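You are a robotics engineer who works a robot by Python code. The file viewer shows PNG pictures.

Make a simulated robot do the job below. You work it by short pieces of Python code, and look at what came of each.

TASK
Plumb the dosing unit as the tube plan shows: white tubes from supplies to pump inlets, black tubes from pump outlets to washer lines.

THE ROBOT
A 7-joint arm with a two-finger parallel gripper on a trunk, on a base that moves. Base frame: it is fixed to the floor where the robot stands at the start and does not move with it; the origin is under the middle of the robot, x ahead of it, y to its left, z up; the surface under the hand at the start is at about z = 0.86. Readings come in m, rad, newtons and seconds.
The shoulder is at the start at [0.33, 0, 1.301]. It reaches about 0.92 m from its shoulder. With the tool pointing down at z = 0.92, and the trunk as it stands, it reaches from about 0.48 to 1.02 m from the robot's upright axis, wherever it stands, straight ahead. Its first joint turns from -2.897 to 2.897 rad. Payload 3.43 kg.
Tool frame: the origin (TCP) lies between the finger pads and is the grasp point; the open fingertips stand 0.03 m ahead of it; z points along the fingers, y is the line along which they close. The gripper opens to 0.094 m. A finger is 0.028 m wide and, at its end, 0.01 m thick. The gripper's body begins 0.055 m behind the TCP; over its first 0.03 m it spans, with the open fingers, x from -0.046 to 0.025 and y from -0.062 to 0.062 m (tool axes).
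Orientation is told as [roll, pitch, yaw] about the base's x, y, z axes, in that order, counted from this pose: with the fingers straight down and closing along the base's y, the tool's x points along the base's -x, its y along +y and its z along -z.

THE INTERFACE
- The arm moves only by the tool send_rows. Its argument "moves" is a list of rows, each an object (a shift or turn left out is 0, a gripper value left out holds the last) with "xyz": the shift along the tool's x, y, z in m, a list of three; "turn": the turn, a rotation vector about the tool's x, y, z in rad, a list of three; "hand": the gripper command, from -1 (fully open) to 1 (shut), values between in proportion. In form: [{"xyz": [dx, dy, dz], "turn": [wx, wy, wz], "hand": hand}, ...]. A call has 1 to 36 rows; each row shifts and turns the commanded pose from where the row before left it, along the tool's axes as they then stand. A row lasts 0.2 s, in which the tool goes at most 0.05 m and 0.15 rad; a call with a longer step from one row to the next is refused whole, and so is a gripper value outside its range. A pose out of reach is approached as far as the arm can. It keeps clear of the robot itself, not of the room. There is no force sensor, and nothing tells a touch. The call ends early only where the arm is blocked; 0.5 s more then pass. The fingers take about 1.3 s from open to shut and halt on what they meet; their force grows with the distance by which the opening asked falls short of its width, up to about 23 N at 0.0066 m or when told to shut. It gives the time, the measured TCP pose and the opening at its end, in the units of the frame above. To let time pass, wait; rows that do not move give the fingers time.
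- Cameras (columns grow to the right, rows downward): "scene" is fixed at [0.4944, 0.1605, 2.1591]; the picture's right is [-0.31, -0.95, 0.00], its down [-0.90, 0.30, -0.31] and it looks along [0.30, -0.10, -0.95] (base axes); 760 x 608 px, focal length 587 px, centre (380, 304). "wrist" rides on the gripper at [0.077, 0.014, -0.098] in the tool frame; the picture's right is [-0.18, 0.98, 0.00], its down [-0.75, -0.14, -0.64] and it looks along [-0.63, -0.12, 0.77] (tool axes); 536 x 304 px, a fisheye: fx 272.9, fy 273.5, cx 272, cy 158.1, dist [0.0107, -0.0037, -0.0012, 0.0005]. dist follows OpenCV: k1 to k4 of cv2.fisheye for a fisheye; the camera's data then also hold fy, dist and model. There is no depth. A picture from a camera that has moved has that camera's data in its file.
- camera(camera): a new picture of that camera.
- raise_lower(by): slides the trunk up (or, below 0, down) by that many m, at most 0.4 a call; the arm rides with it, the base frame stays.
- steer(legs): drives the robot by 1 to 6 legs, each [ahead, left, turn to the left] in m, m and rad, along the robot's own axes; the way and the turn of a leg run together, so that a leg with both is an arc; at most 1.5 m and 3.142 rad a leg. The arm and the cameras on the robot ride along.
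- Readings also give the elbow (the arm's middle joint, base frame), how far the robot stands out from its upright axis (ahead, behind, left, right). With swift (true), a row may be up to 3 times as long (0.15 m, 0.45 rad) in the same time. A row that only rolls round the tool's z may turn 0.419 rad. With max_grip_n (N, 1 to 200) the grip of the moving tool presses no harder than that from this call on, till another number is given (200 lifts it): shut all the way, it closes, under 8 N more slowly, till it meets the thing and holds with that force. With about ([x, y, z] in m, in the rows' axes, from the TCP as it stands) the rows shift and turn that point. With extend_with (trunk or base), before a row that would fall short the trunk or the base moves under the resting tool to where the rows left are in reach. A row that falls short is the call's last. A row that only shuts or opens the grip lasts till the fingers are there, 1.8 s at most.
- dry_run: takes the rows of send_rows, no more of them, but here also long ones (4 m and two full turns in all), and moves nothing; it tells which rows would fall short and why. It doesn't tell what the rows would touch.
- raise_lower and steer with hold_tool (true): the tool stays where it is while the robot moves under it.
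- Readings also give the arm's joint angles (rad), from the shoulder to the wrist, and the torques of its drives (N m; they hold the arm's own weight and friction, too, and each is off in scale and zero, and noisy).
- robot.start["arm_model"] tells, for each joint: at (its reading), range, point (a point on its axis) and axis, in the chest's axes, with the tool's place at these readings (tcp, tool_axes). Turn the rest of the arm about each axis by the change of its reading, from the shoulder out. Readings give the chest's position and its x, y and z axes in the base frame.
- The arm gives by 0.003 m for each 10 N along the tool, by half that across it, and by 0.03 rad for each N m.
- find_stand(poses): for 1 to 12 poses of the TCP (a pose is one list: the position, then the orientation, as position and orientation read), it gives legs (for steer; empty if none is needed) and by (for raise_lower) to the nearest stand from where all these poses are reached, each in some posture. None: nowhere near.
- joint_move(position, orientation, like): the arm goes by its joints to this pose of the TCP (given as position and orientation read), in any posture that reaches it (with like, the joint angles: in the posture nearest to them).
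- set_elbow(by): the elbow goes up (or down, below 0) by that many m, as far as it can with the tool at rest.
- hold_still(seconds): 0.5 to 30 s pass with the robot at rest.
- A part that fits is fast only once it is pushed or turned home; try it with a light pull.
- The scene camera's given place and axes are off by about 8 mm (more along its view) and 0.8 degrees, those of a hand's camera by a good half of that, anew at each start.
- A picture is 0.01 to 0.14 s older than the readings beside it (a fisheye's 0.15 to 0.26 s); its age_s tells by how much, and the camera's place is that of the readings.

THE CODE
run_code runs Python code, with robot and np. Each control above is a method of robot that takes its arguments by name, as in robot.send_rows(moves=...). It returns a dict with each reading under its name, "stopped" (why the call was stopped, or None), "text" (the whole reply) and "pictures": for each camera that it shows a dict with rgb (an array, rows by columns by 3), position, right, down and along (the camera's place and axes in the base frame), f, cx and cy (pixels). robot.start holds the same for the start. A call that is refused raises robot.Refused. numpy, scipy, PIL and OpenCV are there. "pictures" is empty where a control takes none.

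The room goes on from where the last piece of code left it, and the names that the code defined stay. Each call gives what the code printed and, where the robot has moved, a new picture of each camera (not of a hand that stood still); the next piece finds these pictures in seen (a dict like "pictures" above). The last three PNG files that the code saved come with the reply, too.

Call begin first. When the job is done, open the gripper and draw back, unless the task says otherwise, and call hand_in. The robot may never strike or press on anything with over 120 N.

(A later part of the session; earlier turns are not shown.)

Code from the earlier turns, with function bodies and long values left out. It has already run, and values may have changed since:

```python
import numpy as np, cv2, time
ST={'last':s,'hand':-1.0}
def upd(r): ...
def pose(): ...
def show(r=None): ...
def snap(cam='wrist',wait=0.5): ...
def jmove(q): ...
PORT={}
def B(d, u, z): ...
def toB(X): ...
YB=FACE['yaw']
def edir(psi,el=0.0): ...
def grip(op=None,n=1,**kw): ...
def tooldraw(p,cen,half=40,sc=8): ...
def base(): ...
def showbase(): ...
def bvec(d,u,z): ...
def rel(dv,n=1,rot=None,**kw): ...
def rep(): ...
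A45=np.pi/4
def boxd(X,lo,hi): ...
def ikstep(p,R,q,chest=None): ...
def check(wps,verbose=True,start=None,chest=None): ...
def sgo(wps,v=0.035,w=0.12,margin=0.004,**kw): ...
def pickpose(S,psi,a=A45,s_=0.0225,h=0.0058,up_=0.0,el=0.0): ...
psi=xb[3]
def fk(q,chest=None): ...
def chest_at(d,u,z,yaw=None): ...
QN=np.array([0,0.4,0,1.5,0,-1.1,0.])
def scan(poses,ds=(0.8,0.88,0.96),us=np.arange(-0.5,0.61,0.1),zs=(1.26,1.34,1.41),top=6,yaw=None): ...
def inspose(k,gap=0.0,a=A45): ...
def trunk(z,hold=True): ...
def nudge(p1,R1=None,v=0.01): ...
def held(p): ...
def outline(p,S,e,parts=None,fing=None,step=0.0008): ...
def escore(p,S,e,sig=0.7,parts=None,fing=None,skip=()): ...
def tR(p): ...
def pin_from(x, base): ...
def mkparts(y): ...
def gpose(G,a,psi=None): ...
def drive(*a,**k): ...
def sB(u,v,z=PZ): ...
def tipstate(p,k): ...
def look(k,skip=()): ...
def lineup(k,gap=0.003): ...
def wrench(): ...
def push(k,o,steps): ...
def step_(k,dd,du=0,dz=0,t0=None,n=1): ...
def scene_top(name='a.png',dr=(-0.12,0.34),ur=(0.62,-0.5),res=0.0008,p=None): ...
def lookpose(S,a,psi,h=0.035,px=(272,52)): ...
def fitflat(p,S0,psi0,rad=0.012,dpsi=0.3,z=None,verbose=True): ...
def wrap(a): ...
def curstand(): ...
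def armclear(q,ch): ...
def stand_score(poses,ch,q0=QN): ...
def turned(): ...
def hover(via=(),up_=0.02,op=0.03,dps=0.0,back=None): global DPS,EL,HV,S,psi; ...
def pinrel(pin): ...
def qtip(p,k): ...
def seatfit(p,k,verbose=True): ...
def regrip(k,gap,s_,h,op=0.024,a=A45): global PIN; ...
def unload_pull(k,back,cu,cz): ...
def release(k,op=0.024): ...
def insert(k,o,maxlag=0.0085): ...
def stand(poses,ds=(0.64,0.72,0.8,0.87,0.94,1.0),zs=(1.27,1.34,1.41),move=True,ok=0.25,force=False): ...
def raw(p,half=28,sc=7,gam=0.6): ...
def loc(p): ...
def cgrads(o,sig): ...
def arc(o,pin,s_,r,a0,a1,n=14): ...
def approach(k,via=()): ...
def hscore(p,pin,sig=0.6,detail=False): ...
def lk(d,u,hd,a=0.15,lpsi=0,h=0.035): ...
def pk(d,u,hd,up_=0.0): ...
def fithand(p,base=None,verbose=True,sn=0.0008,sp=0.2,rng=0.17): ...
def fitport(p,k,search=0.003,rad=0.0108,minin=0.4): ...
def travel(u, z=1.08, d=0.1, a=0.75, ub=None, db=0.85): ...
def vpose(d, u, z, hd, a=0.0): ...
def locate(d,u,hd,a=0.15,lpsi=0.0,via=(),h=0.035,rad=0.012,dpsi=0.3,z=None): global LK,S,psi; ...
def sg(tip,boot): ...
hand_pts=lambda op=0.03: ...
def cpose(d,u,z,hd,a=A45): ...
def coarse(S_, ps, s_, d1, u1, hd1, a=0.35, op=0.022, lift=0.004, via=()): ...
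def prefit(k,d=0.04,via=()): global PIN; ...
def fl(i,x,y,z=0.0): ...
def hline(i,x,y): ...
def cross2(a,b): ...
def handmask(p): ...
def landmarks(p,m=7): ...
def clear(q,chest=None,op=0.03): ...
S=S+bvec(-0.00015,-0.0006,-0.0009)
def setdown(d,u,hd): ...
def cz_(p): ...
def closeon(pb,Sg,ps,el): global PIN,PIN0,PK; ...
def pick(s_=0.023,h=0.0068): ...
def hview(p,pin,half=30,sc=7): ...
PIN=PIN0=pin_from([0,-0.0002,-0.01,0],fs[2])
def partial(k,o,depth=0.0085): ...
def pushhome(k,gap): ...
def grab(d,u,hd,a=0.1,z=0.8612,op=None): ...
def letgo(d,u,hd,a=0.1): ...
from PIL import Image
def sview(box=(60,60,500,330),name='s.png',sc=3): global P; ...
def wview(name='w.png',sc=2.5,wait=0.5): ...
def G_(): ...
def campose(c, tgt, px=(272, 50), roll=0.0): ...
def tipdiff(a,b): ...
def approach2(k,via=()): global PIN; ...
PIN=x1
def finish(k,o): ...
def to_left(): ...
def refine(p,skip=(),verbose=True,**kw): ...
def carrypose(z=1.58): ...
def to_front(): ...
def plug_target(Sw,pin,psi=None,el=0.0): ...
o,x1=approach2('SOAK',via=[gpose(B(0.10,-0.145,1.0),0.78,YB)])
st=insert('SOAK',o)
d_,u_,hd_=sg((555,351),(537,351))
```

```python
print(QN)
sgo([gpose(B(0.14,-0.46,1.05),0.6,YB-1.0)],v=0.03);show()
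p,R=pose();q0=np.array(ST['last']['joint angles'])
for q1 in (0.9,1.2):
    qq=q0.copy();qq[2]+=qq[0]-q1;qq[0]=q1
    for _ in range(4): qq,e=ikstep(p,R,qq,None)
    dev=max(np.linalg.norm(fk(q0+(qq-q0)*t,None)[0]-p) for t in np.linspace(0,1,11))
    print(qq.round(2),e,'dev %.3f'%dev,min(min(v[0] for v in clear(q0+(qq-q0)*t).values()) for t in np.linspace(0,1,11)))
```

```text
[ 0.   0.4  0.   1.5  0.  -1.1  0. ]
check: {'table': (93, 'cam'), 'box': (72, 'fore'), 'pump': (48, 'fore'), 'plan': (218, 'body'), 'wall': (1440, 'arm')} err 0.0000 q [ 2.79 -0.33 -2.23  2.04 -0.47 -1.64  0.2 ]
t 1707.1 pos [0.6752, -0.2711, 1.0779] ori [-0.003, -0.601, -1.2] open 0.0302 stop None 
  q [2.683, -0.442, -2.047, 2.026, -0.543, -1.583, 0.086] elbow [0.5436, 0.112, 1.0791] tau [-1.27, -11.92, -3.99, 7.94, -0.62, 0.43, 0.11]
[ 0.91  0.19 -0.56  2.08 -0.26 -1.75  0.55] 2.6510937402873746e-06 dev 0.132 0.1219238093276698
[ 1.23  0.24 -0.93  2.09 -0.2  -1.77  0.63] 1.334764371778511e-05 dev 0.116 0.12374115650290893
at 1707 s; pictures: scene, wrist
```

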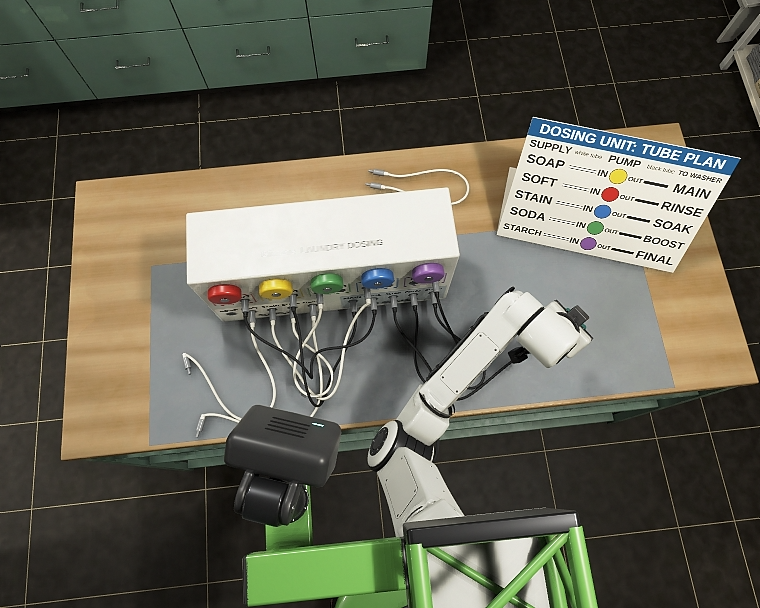

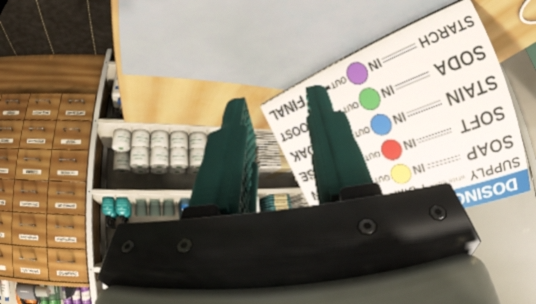

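```python
def reshoulder(q1=0.8,mincl=0.06):
    upd(robot.set_elbow(by=-0.15))
    p,R=pose();q0=np.array(ST['last']['joint angles'])
    qq=q0.copy();qq[2]+=qq[0]-q1;qq[0]=q1
    for _ in range(4): qq,e=ikstep(p,R,qq,None)
    dev=max(np.linalg.norm(fk(q0+(qq-q0)*t,None)[0]-p) for t in np.linspace(0,1,11))
    cl=min(min(v[0] for v in clear(q0+(qq-q0)*t).values()) for t in np.linspace(0,1,11))
    print(q0,qq.round(2),'dev %.3f clear %.3f'%(dev,cl))
    if cl<mincl or e>1e-3: raise RuntimeError('no')
    jmove(qq);show()
reshoulder()
locate(0.148,-0.470,-93,a=0.25,lpsi=-50)
hover(back=bvec(0,0,0.015));show()
```

```text
[ 2.819 -0.321 -2.269  2.04  -0.464 -1.642  0.216] [ 0.78  0.18 -0.41  2.08 -0.27 -1.75  0.52] dev 0.118 clear 0.124
t 1713.2 pos [0.674, -0.2707, 1.0782] ori [-0.004, -0.605, -1.196] open 0.0302 stop None 
  q [0.799, 0.185, -0.433, 2.082, -0.274, -1.745, 0.517] elbow [0.4355, 0.0263, 1.0523] tau [-1.27, 13.04, 0.68, 7.89, -0.75, 0.3, 0.08]
check: {'table': (85, 'fing'), 'box': (124, 'fore'), 'pump': (123, 'fore'), 'plan': (215, 'body'), 'wall': (1522, 'arm')} err 0.0000 q [ 0.85  0.2  -0.39  1.7  -0.02 -1.66  0.4 ]
plug at [ 147.6 -471.4  867.5] heading rel -93.3 deg score 3.24
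check: {'table': (51, 'cam'), 'box': (70, 'fore'), 'pump': (46, 'fore'), 'plan': (213, 'body'), 'wall': (1492, 'arm')} err 0.0000 q [ 0.65  0.11 -0.47  1.49 -0.73 -1.49  1.46]
joint fit: shift [0.4 0.3 0.8] z 868.3 dpsi -0.3 el 0.2 lat -0.5 score 5.65
t 1718.1 pos [0.6769, -0.254, 0.9137] ori [-0.003, -0.783, -1.826] open 0.0302 stop None 
  q [0.63, 0.112, -0.445, 1.491, -0.73, -1.487, 1.456] elbow [0.4287, 0.0589, 1.0444] tau [-1.52, 12.08, 0.54, 9.22, -1.28, -0.07, 0.11]
at 1718 s; pictures: scene, wrist, a.png
```

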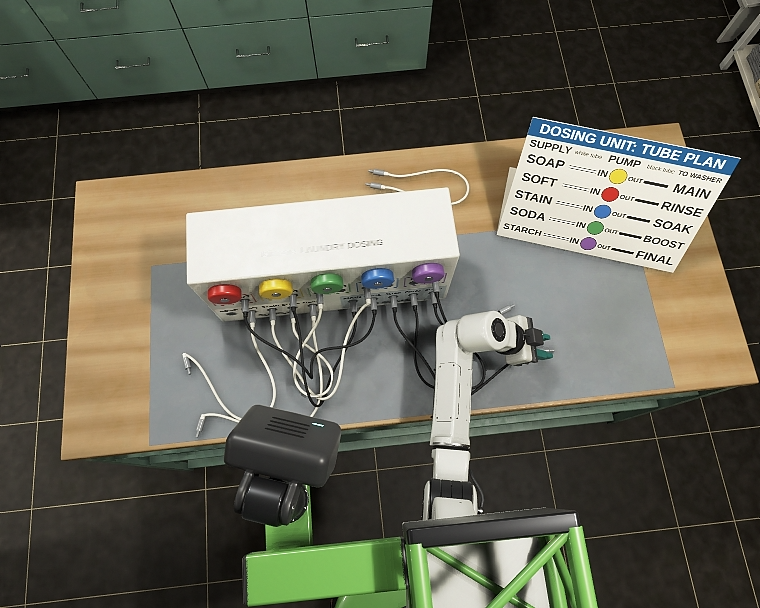

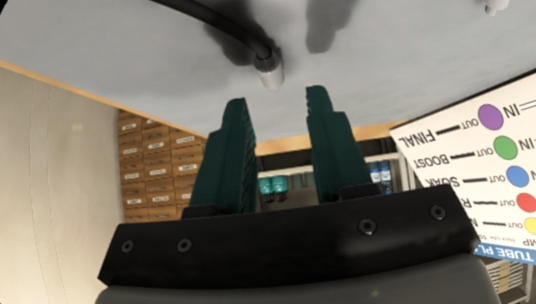

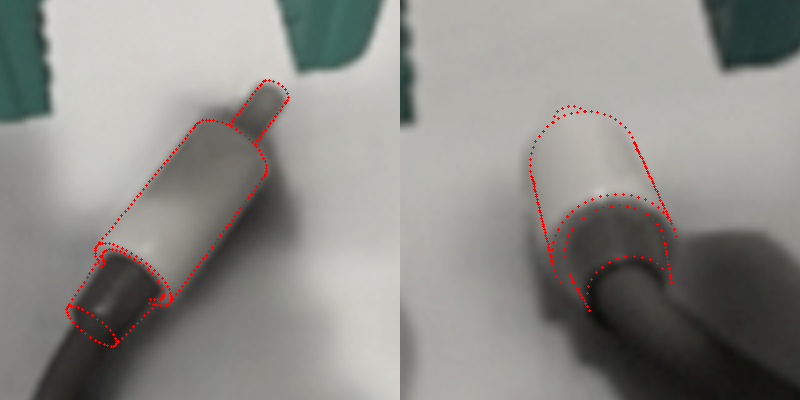

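```python
def prefit(k,d=0.04,via=()):
    global PIN
    u,z=PORT[k]
    tgt=B(d,u,0.970) if z<0.95 else B(0.04,u,1.005)
    sgo(list(via)+[plug_target(tgt,PIN)],v=0.02,w=0.08)
    p=look(k);x=fithand(p,PIN0)
    return p
pick()
Image.fromarray(hview(PK,PIN)).save('a.png')
g=G_()
sgo([gpose(B(g[0],g[1]+0.01,g[2]+0.04),A45,psi)],v=0.01)
sgo([gpose(B(0.13,-0.38,1.02),0.78,YB-0.8),gpose(B(0.11,-0.27,1.075),0.78,YB-0.2)],v=0.015,w=0.08)
drive(0.85,-0.01,hold=False);print(G_())
o,x1=approach2('bO');show()
```

```text
corner err mm: along -1.1 side 0.3 up -0.3 tries 3
opening 0.0126 | shoulder ahead of corner 24.1, axis above corner 7.1 mm, pitch 0.1
in hand: dy 0.09 dn -1.13 mm dpitch 0.1 dyaw 1.0 deg, scores [2.3 5.5 2.7 4.6] | shoulder ahead of corner 24.1, axis above corner 6.0 mm, pitch 0.2
check: {'table': (51, 'cam'), 'box': (69, 'fore'), 'pump': (44, 'fore'), 'plan': (215, 'body'), 'wall': (1489, 'arm')} err 0.0000 q [ 0.61  0.1  -0.45  1.56 -0.74 -1.55  1.44]
check: {'table': (80, 'cam'), 'box': (80, 'fore'), 'pump': (54, 'fore'), 'plan': (222, 'body'), 'wall': (1445, 'arm')} err 0.0000 q [ 0.56 -0.08 -0.46  2.43 -0.09 -1.58  0.04]
base [ 0.0744  0.3022 -0.212 ] in B [ 0.8455 -0.0136] rel yaw -0.012 chest [ 0.5168 -0.0142  1.4096] out [0.76, 0.45, 0.336, 0.32] None
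[ 0.1119 -0.1339  1.0763]
check: {'table': (169, 'cam'), 'box': (43, 'fing'), 'pump': (29, 'fing'), 'plan': (320, 'fing'), 'wall': (1311, 'arm')} err 0.0000 q [ 0.53 -0.08 -0.38  2.21  0.08 -1.36 -0.14]
in hand: dy 0.02 dn -0.51 mm dpitch 0.3 dyaw 0.1 deg, scores [4.6 3.9 2.8 9.4] | shoulder ahead of corner 24.1, axis above corner 5.5 mm, pitch 0.5
check: {'table': (161, 'cam'), 'box': (27, 'fing'), 'pump': (25, 'fing2'), 'plan': (310, 'fing'), 'wall': (1320, 'arm')} err 0.0000 q [ 0.52 -0.05 -0.38  2.15  0.08 -1.33 -0.12]
  bO tip gap 10.9 du -0.39 dz 1.33 mm; axis yaw -0.3 pitch 0.3 deg; finger gap 29.2
  bO tip gap 3.0 du 0.95 dz -0.26 mm; axis yaw -0.3 pitch 0.3 deg; finger gap 21.3
  bO tip gap 2.9 du -0.07 dz -0.65 mm; axis yaw -0.3 pitch 0.3 deg; finger gap 21.3
  bO tip gap 3.8 du -0.85 dz 0.49 mm; axis yaw -0.3 pitch 0.3 deg; finger gap 22.1
  bO tip gap 2.5 du 0.04 dz 0.14 mm; axis yaw -0.3 pitch 0.3 deg; finger gap 20.9
  ports used 17 corr [ 0.   0.2 -0.3  0.1  0.5 -0. ]
in hand: dy -0.16 dn -0.58 mm dpitch 0.5 dyaw -0.4 deg, scores [5.3 4.  3.2 9.1] | shoulder ahead of corner 24.2, axis above corner 5.4 mm, pitch 0.7
tip diff 0.5
t 1742.0 pos [0.8296, 0.0371, 1.023] ori [0.004, -0.788, -0.225] open 0.0126 stop None 
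  q [0.506, -0.03, -0.386, 2.129, 0.073, -1.318, -0.101] elbow [0.4201, 0.2309, 1.0384] tau [-1.5, 9.41, 0.15, 9.27, -0.56, 0.65, 0.12]
at 1742 s; pictures: scene, wrist, a.png, b.png
```

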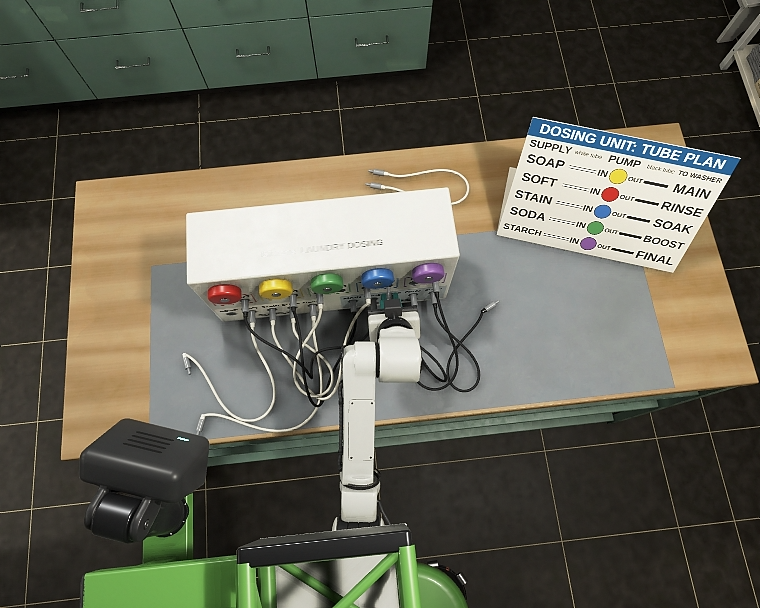

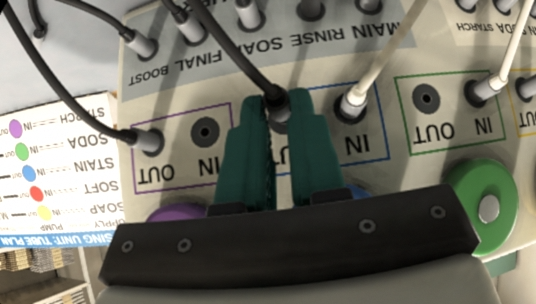

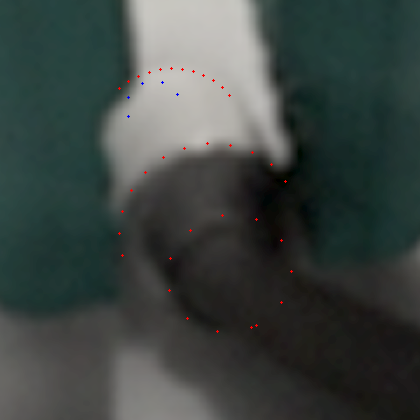

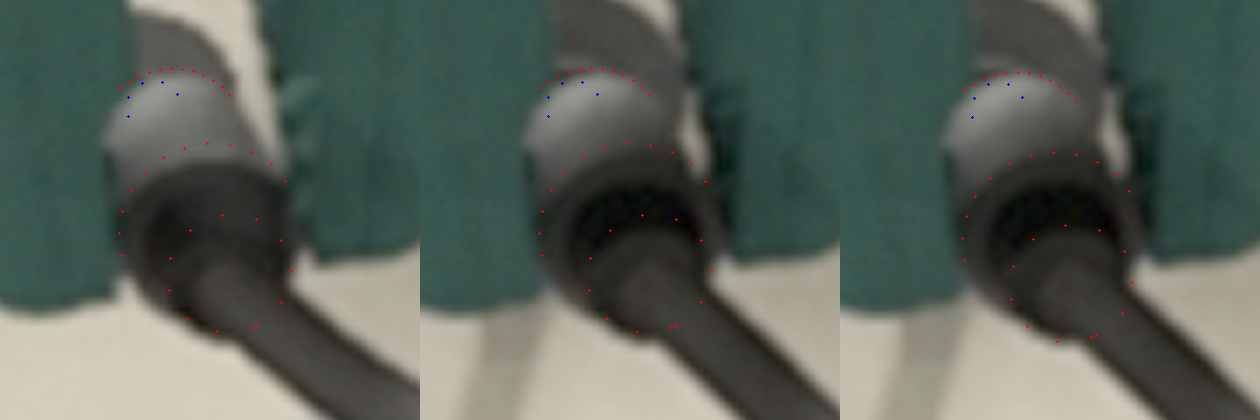

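```python
PIN=x1;p=look('bO');o=tipstate(p,'bO')
if np.hypot(o[1],o[2])>0.0006: pf,o=lineup('bO')
print(finish('bO',o));show()
```

```text
bO tip gap 2.6 du -0.39 dz -0.16 mm; axis yaw -0.8 pitch 0.8 deg; finger gap 20.9
bO cmd/real: 2.5/1.7(4N) 5.0/4.2(4N) 7.5/5.5(7N) 10.0/8.1(7N) 11.5/8.8(10N) 13.0/9.4(12N) 14.5/10.0(15N) 16.0/10.4(16N) 17.5/11.9(17N) 19.0/13.1(19N) 20.5/14.2(19N) 22.0/17.3(16N) | du 0.2 dz 0.2 finger gap 0.7 finger near face
unloaded depth 17.4, pulled depth 17.3, pull 9 N
bO shoulder 1.4 mm from the face, yaw -1.2 pitch 0.6 score 3.96
True
t 1760.9 pos [0.806, 0.0426, 1.073] ori [-0.006, -0.779, -0.215] open 0.0236 stop None 
  q [0.497, -0.023, -0.372, 2.293, 0.072, -1.494, -0.096] elbow [0.4218, 0.2306, 1.0405] tau [-1.57, 9.43, 0.17, 8.52, -0.52, 0.63, 0.13]
at 1761 s; pictures: scene, wrist, a.png
```

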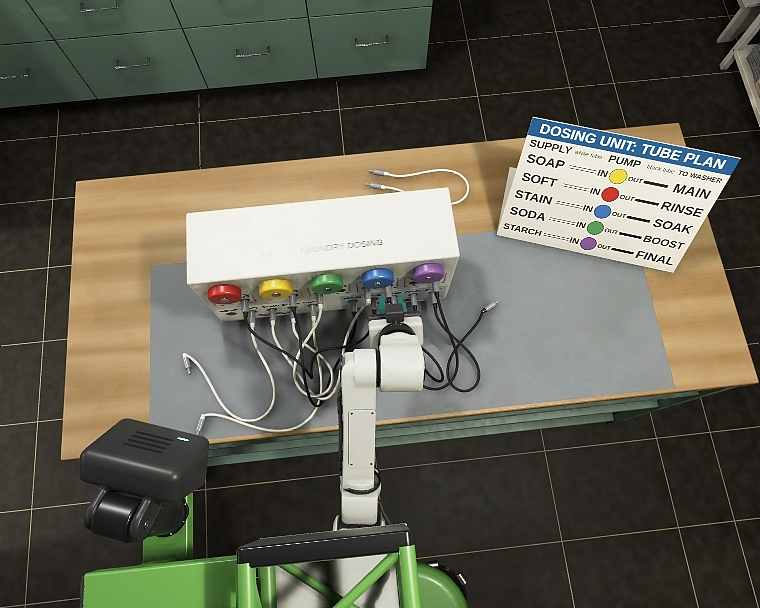

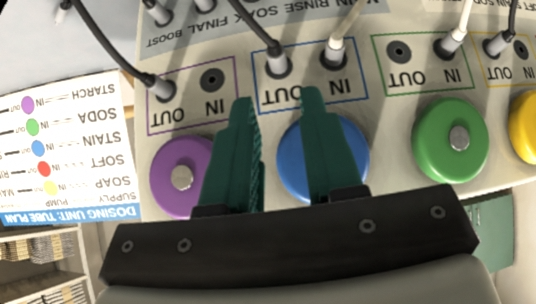

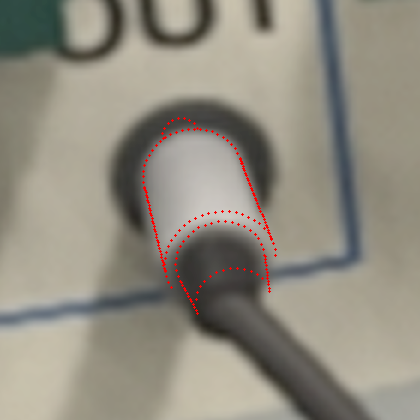

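```python
g=pushhome('bO',0.0005);show()
sgo([gpose(B(0.10,-0.13,1.085),0.75,YB)],v=0.02)
drive(0.85,-0.2,hold=False);print(G_())
sview((250,200,640,450),sc=4)
```

```text
check: {'table': (155, 'cam'), 'box': (5, 'fing'), 'pump': (5, 'fing'), 'plan': (298, 'fing'), 'wall': (1327, 'arm')} err 0.0000 q [ 0.49  0.   -0.38  2.08  0.09 -1.3  -0.11]
opening 0.0128 shoulder ahead of corner 25.1, axis above corner 12.4 mm, pitch -0.2
bO push home: 15.6/13.6(6N) 17.6/13.6(12N) 18.9/14.4(13N) 20.2/14.5(15N) 21.5/14.6(20N) 22.8/14.6(23N) | went 1.0 mm, finger gap 4.6
unloaded depth 14.6, pulled depth 14.6, pull 7 N
bO shoulder 0.6 mm from the face, yaw 0.6 pitch 0.6 score 4.03
t 1779.0 pos [0.8021, 0.0429, 1.068] ori [0.007, -0.794, -0.204] open 0.0239 stop None 
  q [0.492, -0.042, -0.342, 2.3, 0.11, -1.475, -0.131] elbow [0.4185, 0.2328, 1.0412] tau [-1.52, 9.04, 0.23, 8.56, -0.48, 0.65, 0.12]
check: {'table': (207, 'fore'), 'box': (64, 'fing'), 'pump': (38, 'fing'), 'plan': (330, 'fing'), 'wall': (1326, 'arm')} err 0.0000 q [ 0.5   0.   -0.33  2.44  0.13 -1.7  -0.12]
base [ 0.03    0.1215 -0.214 ] in B [ 0.853  -0.1995] rel yaw -0.014 chest [ 0.5195 -0.2025  1.4094] out [0.769, 0.45, 0.306, 0.339] None
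[ 0.1027 -0.3176  1.0839]
at 1782 s; pictures: scene, wrist, a.png, s.png
```

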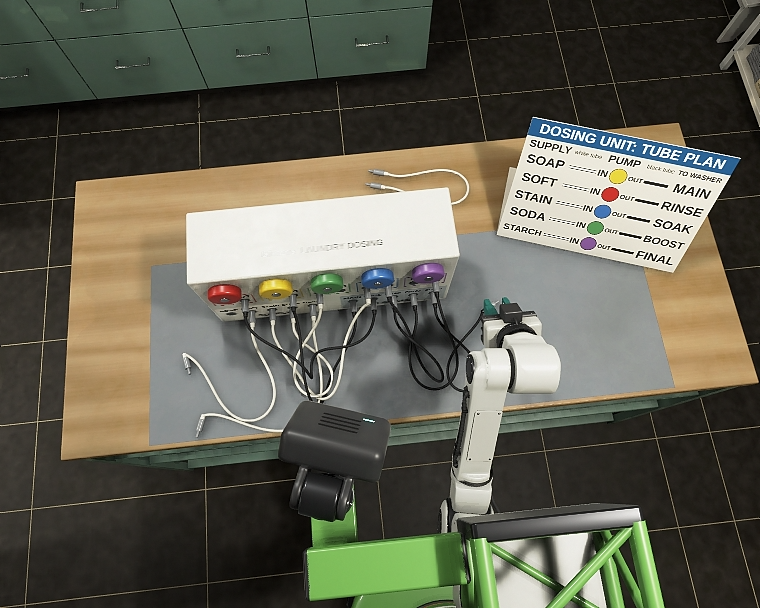

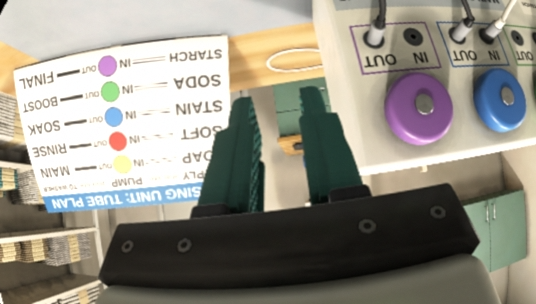

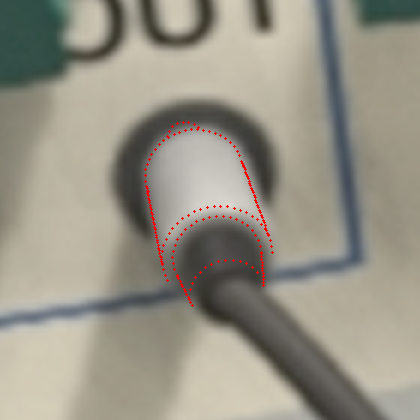

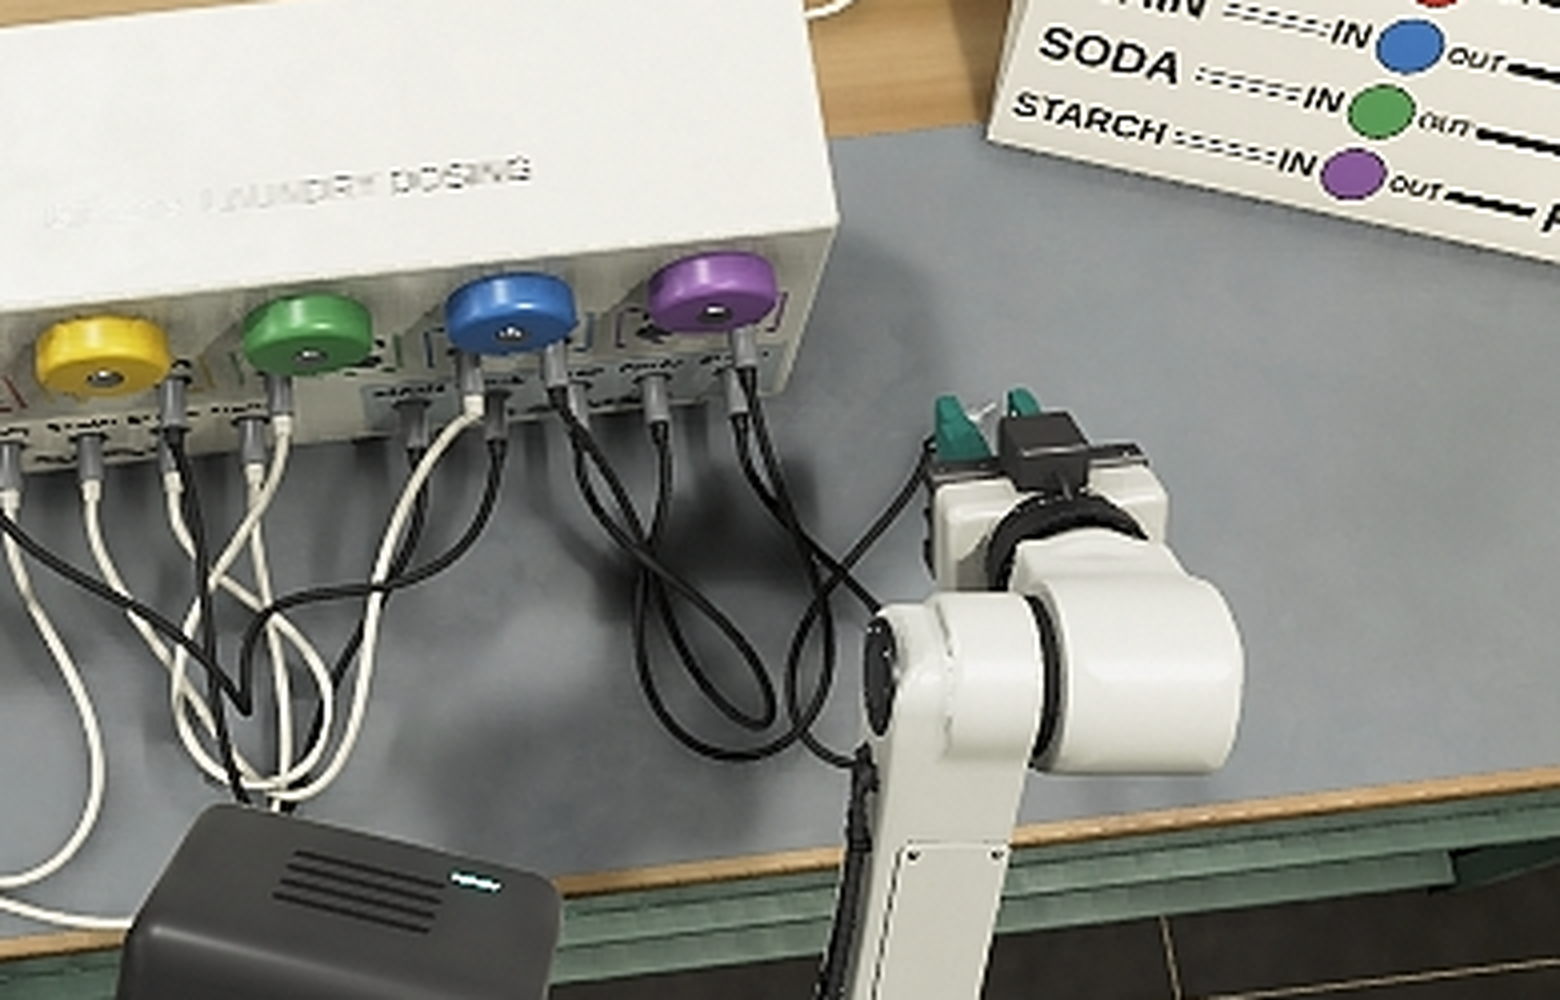

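```python
d_,u_,hd_=sg((499,300.5),(484,312.5))
grip(0.03)
locate(d_,u_,hd_,a=0.25,lpsi=-35,via=[gpose(B(0.06,-0.38,1.02),0.4,YB-0.5)])
check([pk(*toB(S)[:2],np.degrees(psi-YB),0.02),pk(*toB(S)[:2],np.degrees(psi-YB))]);show()
```

```text
guess [ 0.024 -0.374] -58
check: {'table': (85, 'fing'), 'box': (6, 'fore'), 'pump': (0, 'fore'), 'plan': (142, 'motor'), 'wall': (1523, 'arm')} err 0.0000 q [ 0.42  0.3  -0.34  1.57 -0.03 -1.63  0.52]
Traceback (most recent call last):
  File "code174", line 3, in <module>
    locate(d_,u_,hd_,a=0.25,lpsi=-35,via=[gpose(B(0.06,-0.38,1.02),0.4,YB-0.5)])
    ~~~~~~^^^^^^^^^^^^^^^^^^^^^^^^^^^^^^^^^^^^^^^^^^^^^^^^^^^^^^^^^^^^^^^^^^^^^^
  File "code78", line 5, in locate
    sgo(list(via)+[lookpose(S0-0.012*edir(ps),a,YB+np.radians(lpsi),h,px=(272,58))])
    ~~~^^^^^^^^^^^^^^^^^^^^^^^^^^^^^^^^^^^^^^^^^^^^^^^^^^^^^^^^^^^^^^^^^^^^^^^^^^^^^
  File "code25", line 52, in sgo
    if m<margin: raise RuntimeError('too close')
                 ^^^^^^^^^^^^^^^^^^^^^^^^^^^^^^^
RuntimeError: too close
at 1784 s; pictures: scene, wrist
```

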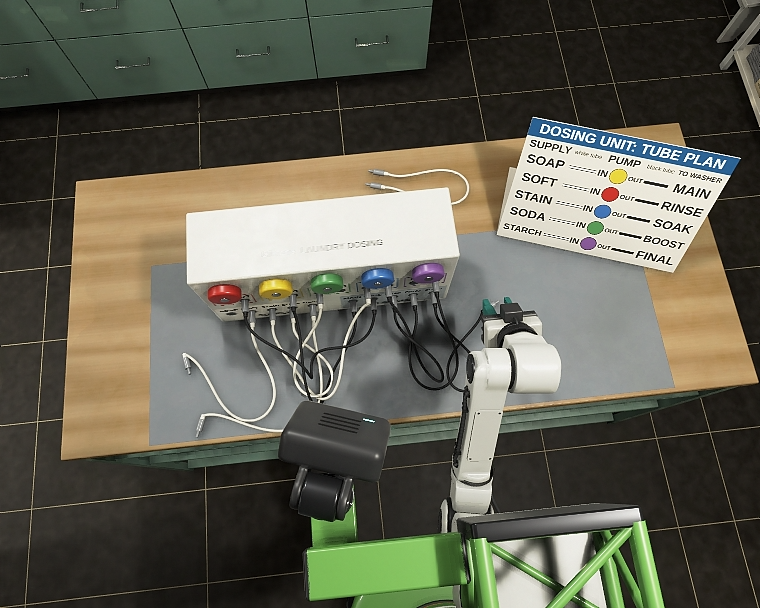

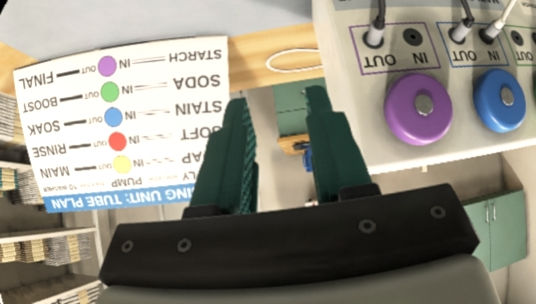

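```python
sgo([gpose(B(0.08,-0.40,1.04),0.4,YB-0.2)],v=0.03)
drive(0.82,-0.42)
locate(d_,u_,hd_,a=0.2,lpsi=-15)
show()
check([cpose(*toB(S)[:2],0.9,np.degrees(psi-YB),0.25),cpose(*toB(S)[:2],0.862,np.degrees(psi-YB),0.25)])
```

```text
check: {'table': (173, 'elbow'), 'box': (89, 'fing'), 'pump': (90, 'fing'), 'plan': (191, 'fing'), 'wall': (1528, 'arm')} err 0.0000 q [ 0.55  0.26 -0.29  2.08  0.1  -1.92 -0.01]
base [ 0.0206 -0.1028 -0.207 ] in B [ 0.8175 -0.4212] rel yaw -0.007 chest [ 0.4854 -0.4247  1.41  ] out [0.765, 0.45, 0.316, 0.333] None
check: {'table': (85, 'fing'), 'box': (35, 'fore'), 'pump': (29, 'fore'), 'plan': (138, 'motor'), 'wall': (1667, 'arm')} err 0.0000 q [ 0.14  0.19 -0.53  1.73 -0.02 -1.73  0.64]
plug at [  23.4 -368.4  867.5] heading rel -63.5 deg score 2.89
t 1792.0 pos [0.8139, -0.2108, 0.9305] ori [0.003, -0.205, -0.464] open 0.0296 stop None 
  q [0.117, 0.19, -0.503, 1.733, -0.028, -1.735, 0.628] elbow [0.4477, -0.186, 1.0527] tau [-1.48, 12.86, 1.03, 9.2, -0.87, 0.01, 0.09]
check: {'table': (52, 'fing'), 'box': (11, 'fore'), 'pump': (-1, 'fore'), 'plan': (120, 'body'), 'wall': (1638, 'arm')} err 0.0000 q [ 0.01  0.23 -0.45  1.54 -0.15 -1.74  1.51]
at 1792 s; pictures: scene, wrist, a.png
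```

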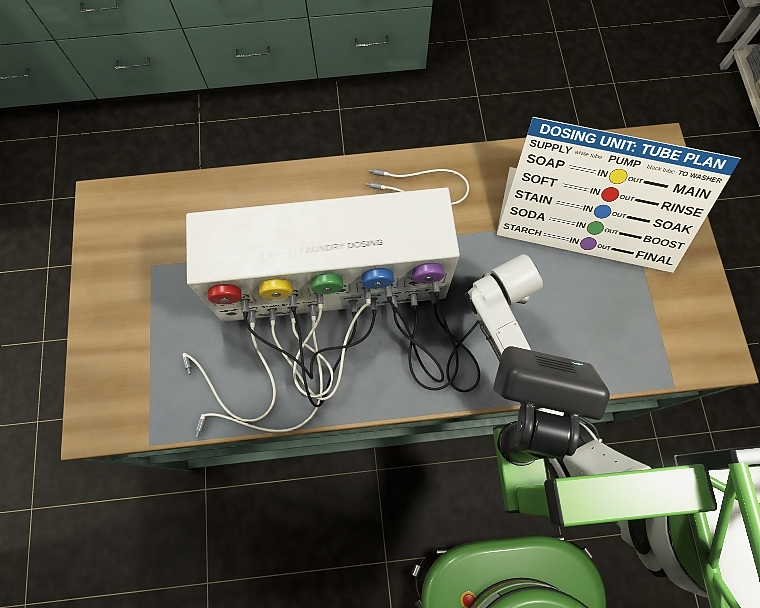

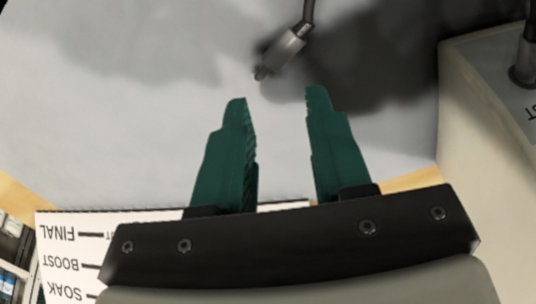

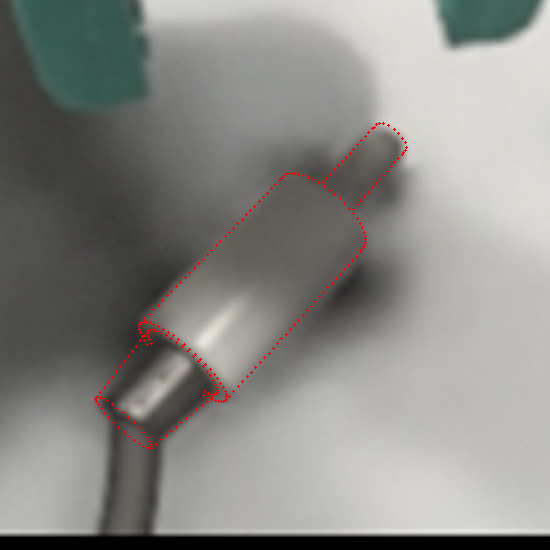

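```python
c_=toB(S-0.013*edir(psi));print(c_)
for hd,a in ((-35,0.15),(-35,0.0),(-45,0.0),(-60,-0.15),(-25,0.3),(-60,-0.3)):
    print(hd,a,end=' ');check([vpose(c_[0],c_[1],0.89,hd,a),vpose(c_[0],c_[1],0.8612,hd,a)])
```

```text
[ 0.0292 -0.3568  0.8675]
-35 0.15 check: {'table': (51, 'fing'), 'box': (29, 'fore'), 'pump': (16, 'fore'), 'plan': (141, 'motor'), 'wall': (1646, 'arm')} err 0.0000 q [ 0.06  0.19 -0.49  1.63 -0.04 -1.71  1.02]
-35 0.0 check: {'table': (51, 'fing'), 'box': (8, 'fore'), 'pump': (12, 'fore'), 'plan': (133, 'wrist'), 'wall': (1665, 'arm')} err 0.0000 q [ 0.06  0.25 -0.44  1.57  0.11 -1.8   1.  ]
-45 0.0 check: {'table': (51, 'fing'), 'box': (8, 'fore'), 'pump': (12, 'fore'), 'plan': (133, 'wrist'), 'wall': (1664, 'arm')} err 0.0000 q [ 0.04  0.25 -0.42  1.57  0.1  -1.8   1.17]
-60 -0.15 check: {'table': (51, 'fing'), 'box': (14, 'fore'), 'pump': (24, 'fore'), 'plan': (106, 'wrist'), 'wall': (1669, 'arm')} err 0.0000 q [ 0.03  0.28 -0.33  1.54  0.24 -1.84  1.38]
-25 0.3 check: {'table': (51, 'fing'), 'box': (36, 'body'), 'pump': (33, 'fore'), 'plan': (152, 'motor'), 'wall': (1637, 'arm')} err 0.0000 q [ 0.08  0.1  -0.53  1.69 -0.18 -1.58  0.86]
-60 -0.3 check: {'table': (51, 'fing'), 'box': (18, 'fore'), 'pump': (27, 'fore'), 'plan': (80, 'wrist'), 'wall': (1671, 'arm')} err 0.0000 q [ 0.04  0.32 -0.26  1.49  0.38 -1.88  1.34]
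at 1792 s; pictures: none, as the robot has not moved
```

```python
grip(0.036)
c2=toB(S-0.013*edir(psi)+0.005*edir(YB-np.radians(28)))
grab(c2[0],c2[1],-28,a=0.3)
sgo([vpose(c2[0]+0.005,c2[1]-0.01,0.885,-30,0.3),vpose(0.05,-0.45,0.95,-45,0.3),vpose(0.10,-0.53,1.02,-60,0.4)],v=0.012,w=0.06)
sview((250,200,640,450),sc=4);wview()
```

```text
check: {'table': (51, 'fing'), 'box': (35, 'body'), 'pump': (29, 'fore'), 'plan': (146, 'motor'), 'wall': (1636, 'arm')} err 0.0000 q [ 0.07  0.12 -0.53  1.67 -0.18 -1.59  0.92]
opening 0.0129
check: {'table': (75, 'fing'), 'box': (45, 'body'), 'pump': (40, 'fore'), 'plan': (147, 'body'), 'wall': (1644, 'arm')} err 0.0038 q [-0.56  0.12  0.49  2.15 -0.46 -2.01  0.86]
at 1802 s; pictures: scene, wrist, s.png, w.png
```

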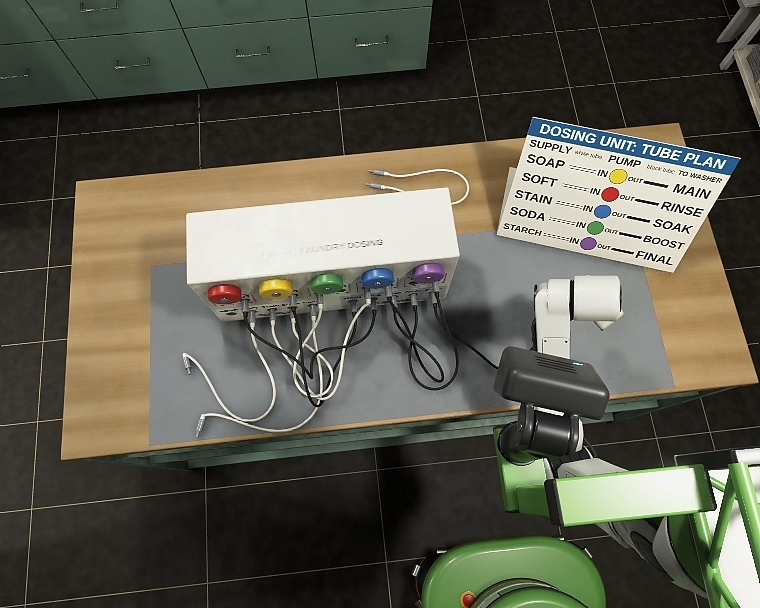

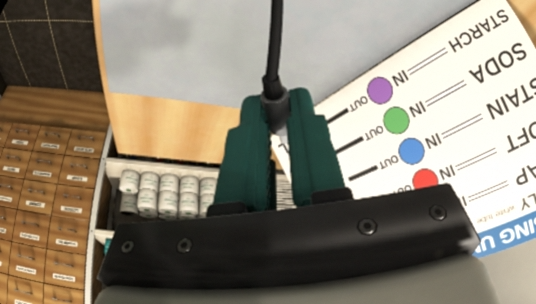

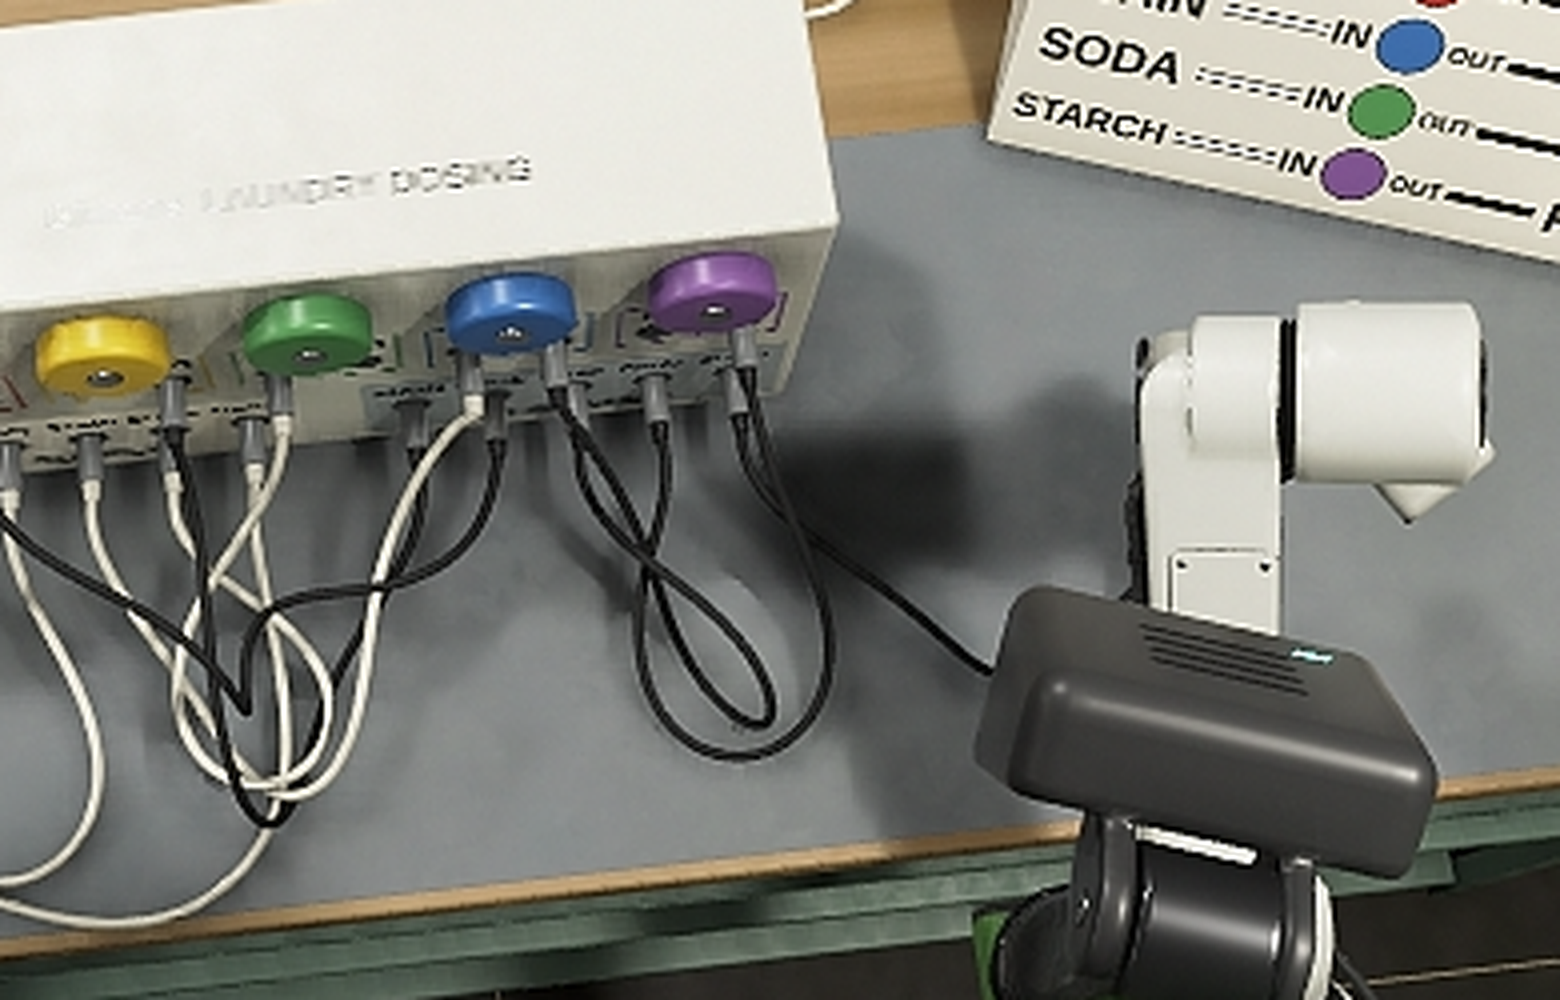

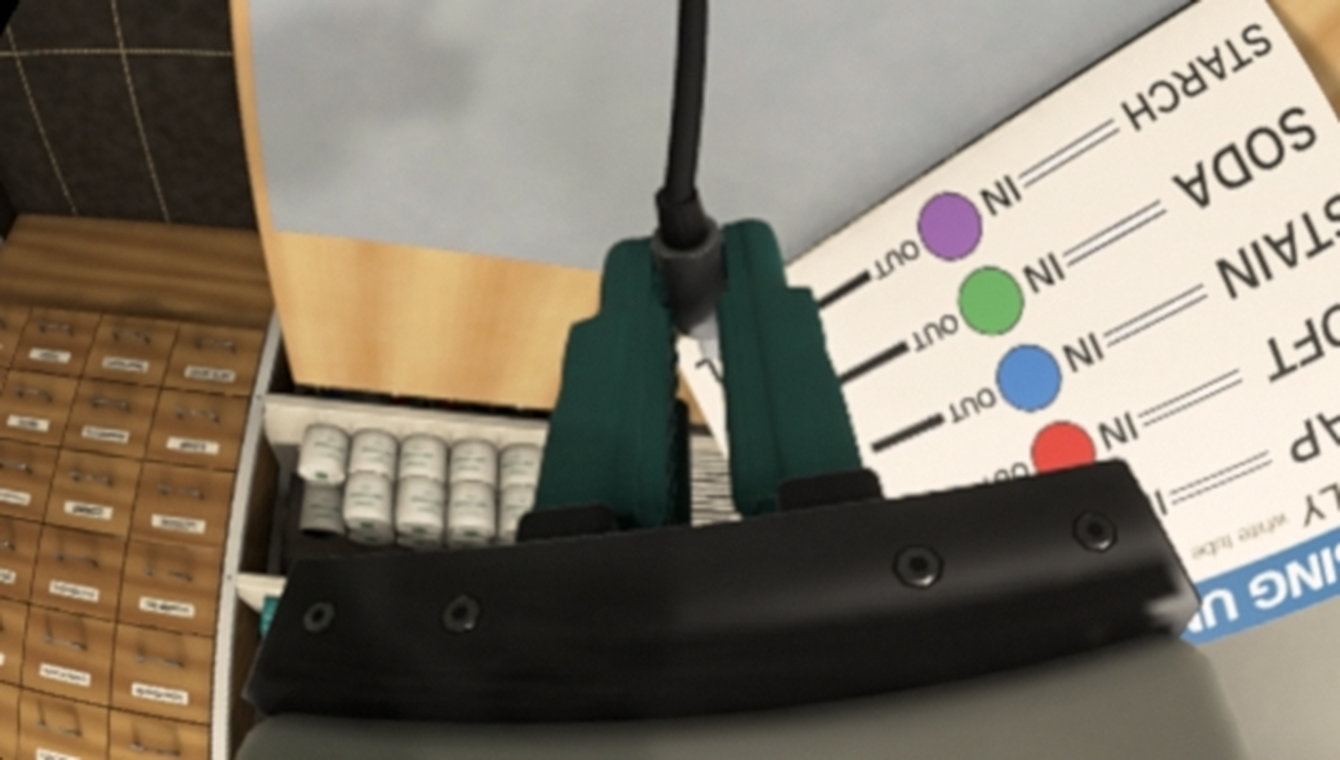

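```python
sgo([vpose(0.08,-0.52,0.885,-40,0.3)],v=0.012,w=0.06)
letgo(0.08,-0.52,-40,a=0.3)
locate(0.074,-0.525,-40,a=0.25,lpsi=-20,rad=0.02,dpsi=0.6)
hover(back=bvec(0,0,0.015));show()
```

```text
check: {'table': (75, 'fing'), 'box': (142, 'fore'), 'pump': (148, 'fore'), 'plan': (153, 'motor'), 'wall': (1713, 'arm')} err 0.0000 q [-0.42 -0.03  0.37  1.9  -0.19 -1.65  0.71]
check: {'table': (51, 'fing'), 'box': (146, 'fore'), 'pump': (152, 'fore'), 'plan': (153, 'motor'), 'wall': (1734, 'arm')} err 0.0000 q [-0.49 -0.04  0.43  1.84 -0.19 -1.58  0.73]
check: {'table': (81, 'fing'), 'box': (143, 'fore'), 'pump': (152, 'fore'), 'plan': (153, 'motor'), 'wall': (1728, 'arm')} err 0.0000 q [-0.48  0.    0.44  1.98 -0.2  -1.75  0.67]
check: {'table': (84, 'fing'), 'box': (146, 'fore'), 'pump': (154, 'fore'), 'plan': (143, 'motor'), 'wall': (1731, 'arm')} err 0.0000 q [-0.43  0.03  0.47  1.91 -0.08 -1.69  0.28]
plug at [  72.7 -524.9  867.5] heading rel -40.8 deg score 3.14
check: {'table': (51, 'cam'), 'box': (159, 'fore'), 'pump': (165, 'fore'), 'plan': (148, 'motor'), 'wall': (1718, 'arm')} err 0.0000 q [-0.54 -0.27  0.22  1.87 -0.65 -1.22  1.15]
joint fit: shift [-0.1 -0.   0.1] z 867.5 dpsi -0.0 el 0.4 lat 0.7 score 5.79
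t 1813.9 pos [0.7088, -0.3235, 0.9118] ori [0.0, -0.782, -0.913] open 0.0298 stop None 
  q [-0.595, -0.274, 0.251, 1.868, -0.639, -1.241, 1.168] elbow [0.2878, -0.2063, 1.0445] tau [-1.56, 3.94, 1.34, 9.54, -1.19, 0.13, 0.08]
at 1814 s; pictures: scene, wrist, a.png
```

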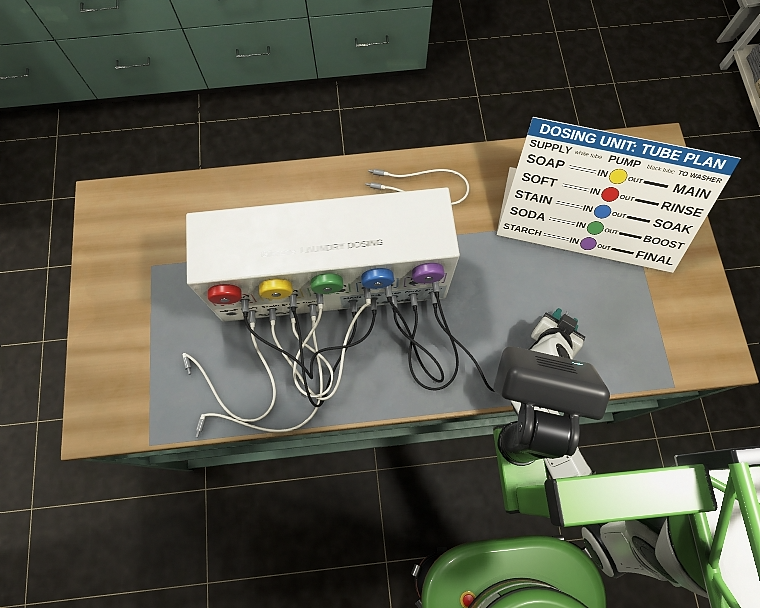

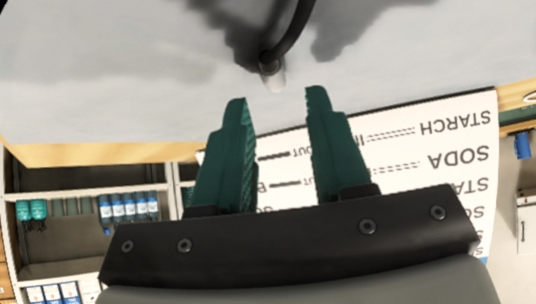

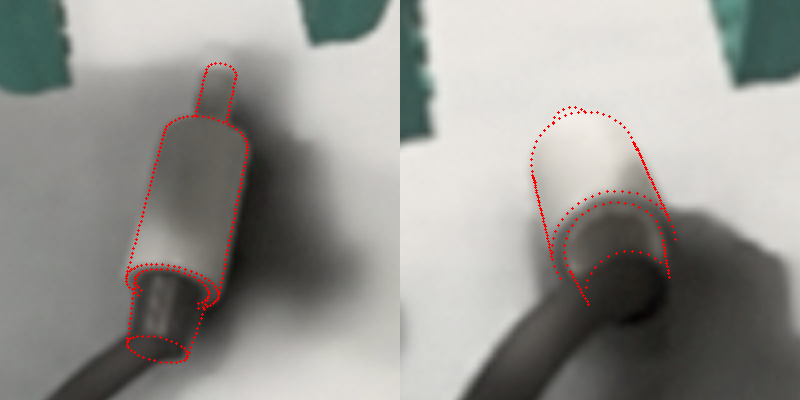

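```python
pick()
Image.fromarray(hview(PK,PIN)).save('a.png')
g=G_()
sgo([gpose(B(g[0]+0.005,g[1]+0.005,g[2]+0.04),A45,psi)],v=0.01)
sgo([gpose(B(0.08,-0.48,1.0),0.78,YB-0.3),gpose(B(0.085,-0.45,1.06),0.78,YB)],v=0.015,w=0.08)
drive(0.85,-0.2,hold=False);print(G_())
sgo([gpose(B(0.11,-0.13,1.075),0.78,YB+0.1)],v=0.015)
sview((250,200,640,450),sc=4);show()
```

```text
corner err mm: along 0.9 side -0.3 up -0.4 tries 1
opening 0.0128 | shoulder ahead of corner 22.1, axis above corner 7.2 mm, pitch -0.3
in hand: dy -0.08 dn 0.57 mm dpitch 0.1 dyaw 0.9 deg, scores [ 2.2  6.8 -0.2  4.6] | shoulder ahead of corner 22.1, axis above corner 7.7 mm, pitch -0.2
check: {'table': (49, 'cam'), 'box': (183, 'body'), 'pump': (179, 'fore'), 'plan': (165, 'fing'), 'wall': (1712, 'arm')} err 0.0000 q [-0.59 -0.28  0.24  1.93 -0.64 -1.29  1.14]
check: {'table': (88, 'cam'), 'box': (172, 'body'), 'pump': (180, 'body'), 'plan': (169, 'fing'), 'wall': (1719, 'arm')} err 0.0000 q [-0.68 -0.23  0.44  2.47 -0.09 -1.51  0.24]
base [ 0.0406  0.1257 -0.209 ] in B [ 0.8435 -0.1933] rel yaw -0.009 chest [ 0.5161 -0.196   1.412 ] out [0.753, 0.45, 0.303, 0.336] None
[ 0.1146 -0.2206  1.0601]
check: {'table': (226, 'fore'), 'box': (87, 'fing'), 'pump': (61, 'fing'), 'plan': (302, 'fing'), 'wall': (1441, 'arm')} err 0.0000 q [-0.8  -0.14  0.32  2.44 -0.23 -1.57  0.3 ]
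t 1827.6 pos [0.7621, 0.0434, 1.1014] ori [-0.002, -0.779, -0.1] open 0.0128 stop None 
  q [-0.787, -0.127, 0.307, 2.436, -0.234, -1.58, 0.297] elbow [0.3539, 0.0417, 1.0379] tau [-1.49, 5.64, 0.64, 8.28, -0.75, 0.64, 0.13]
at 1828 s; pictures: scene, wrist, a.png, s.png
```

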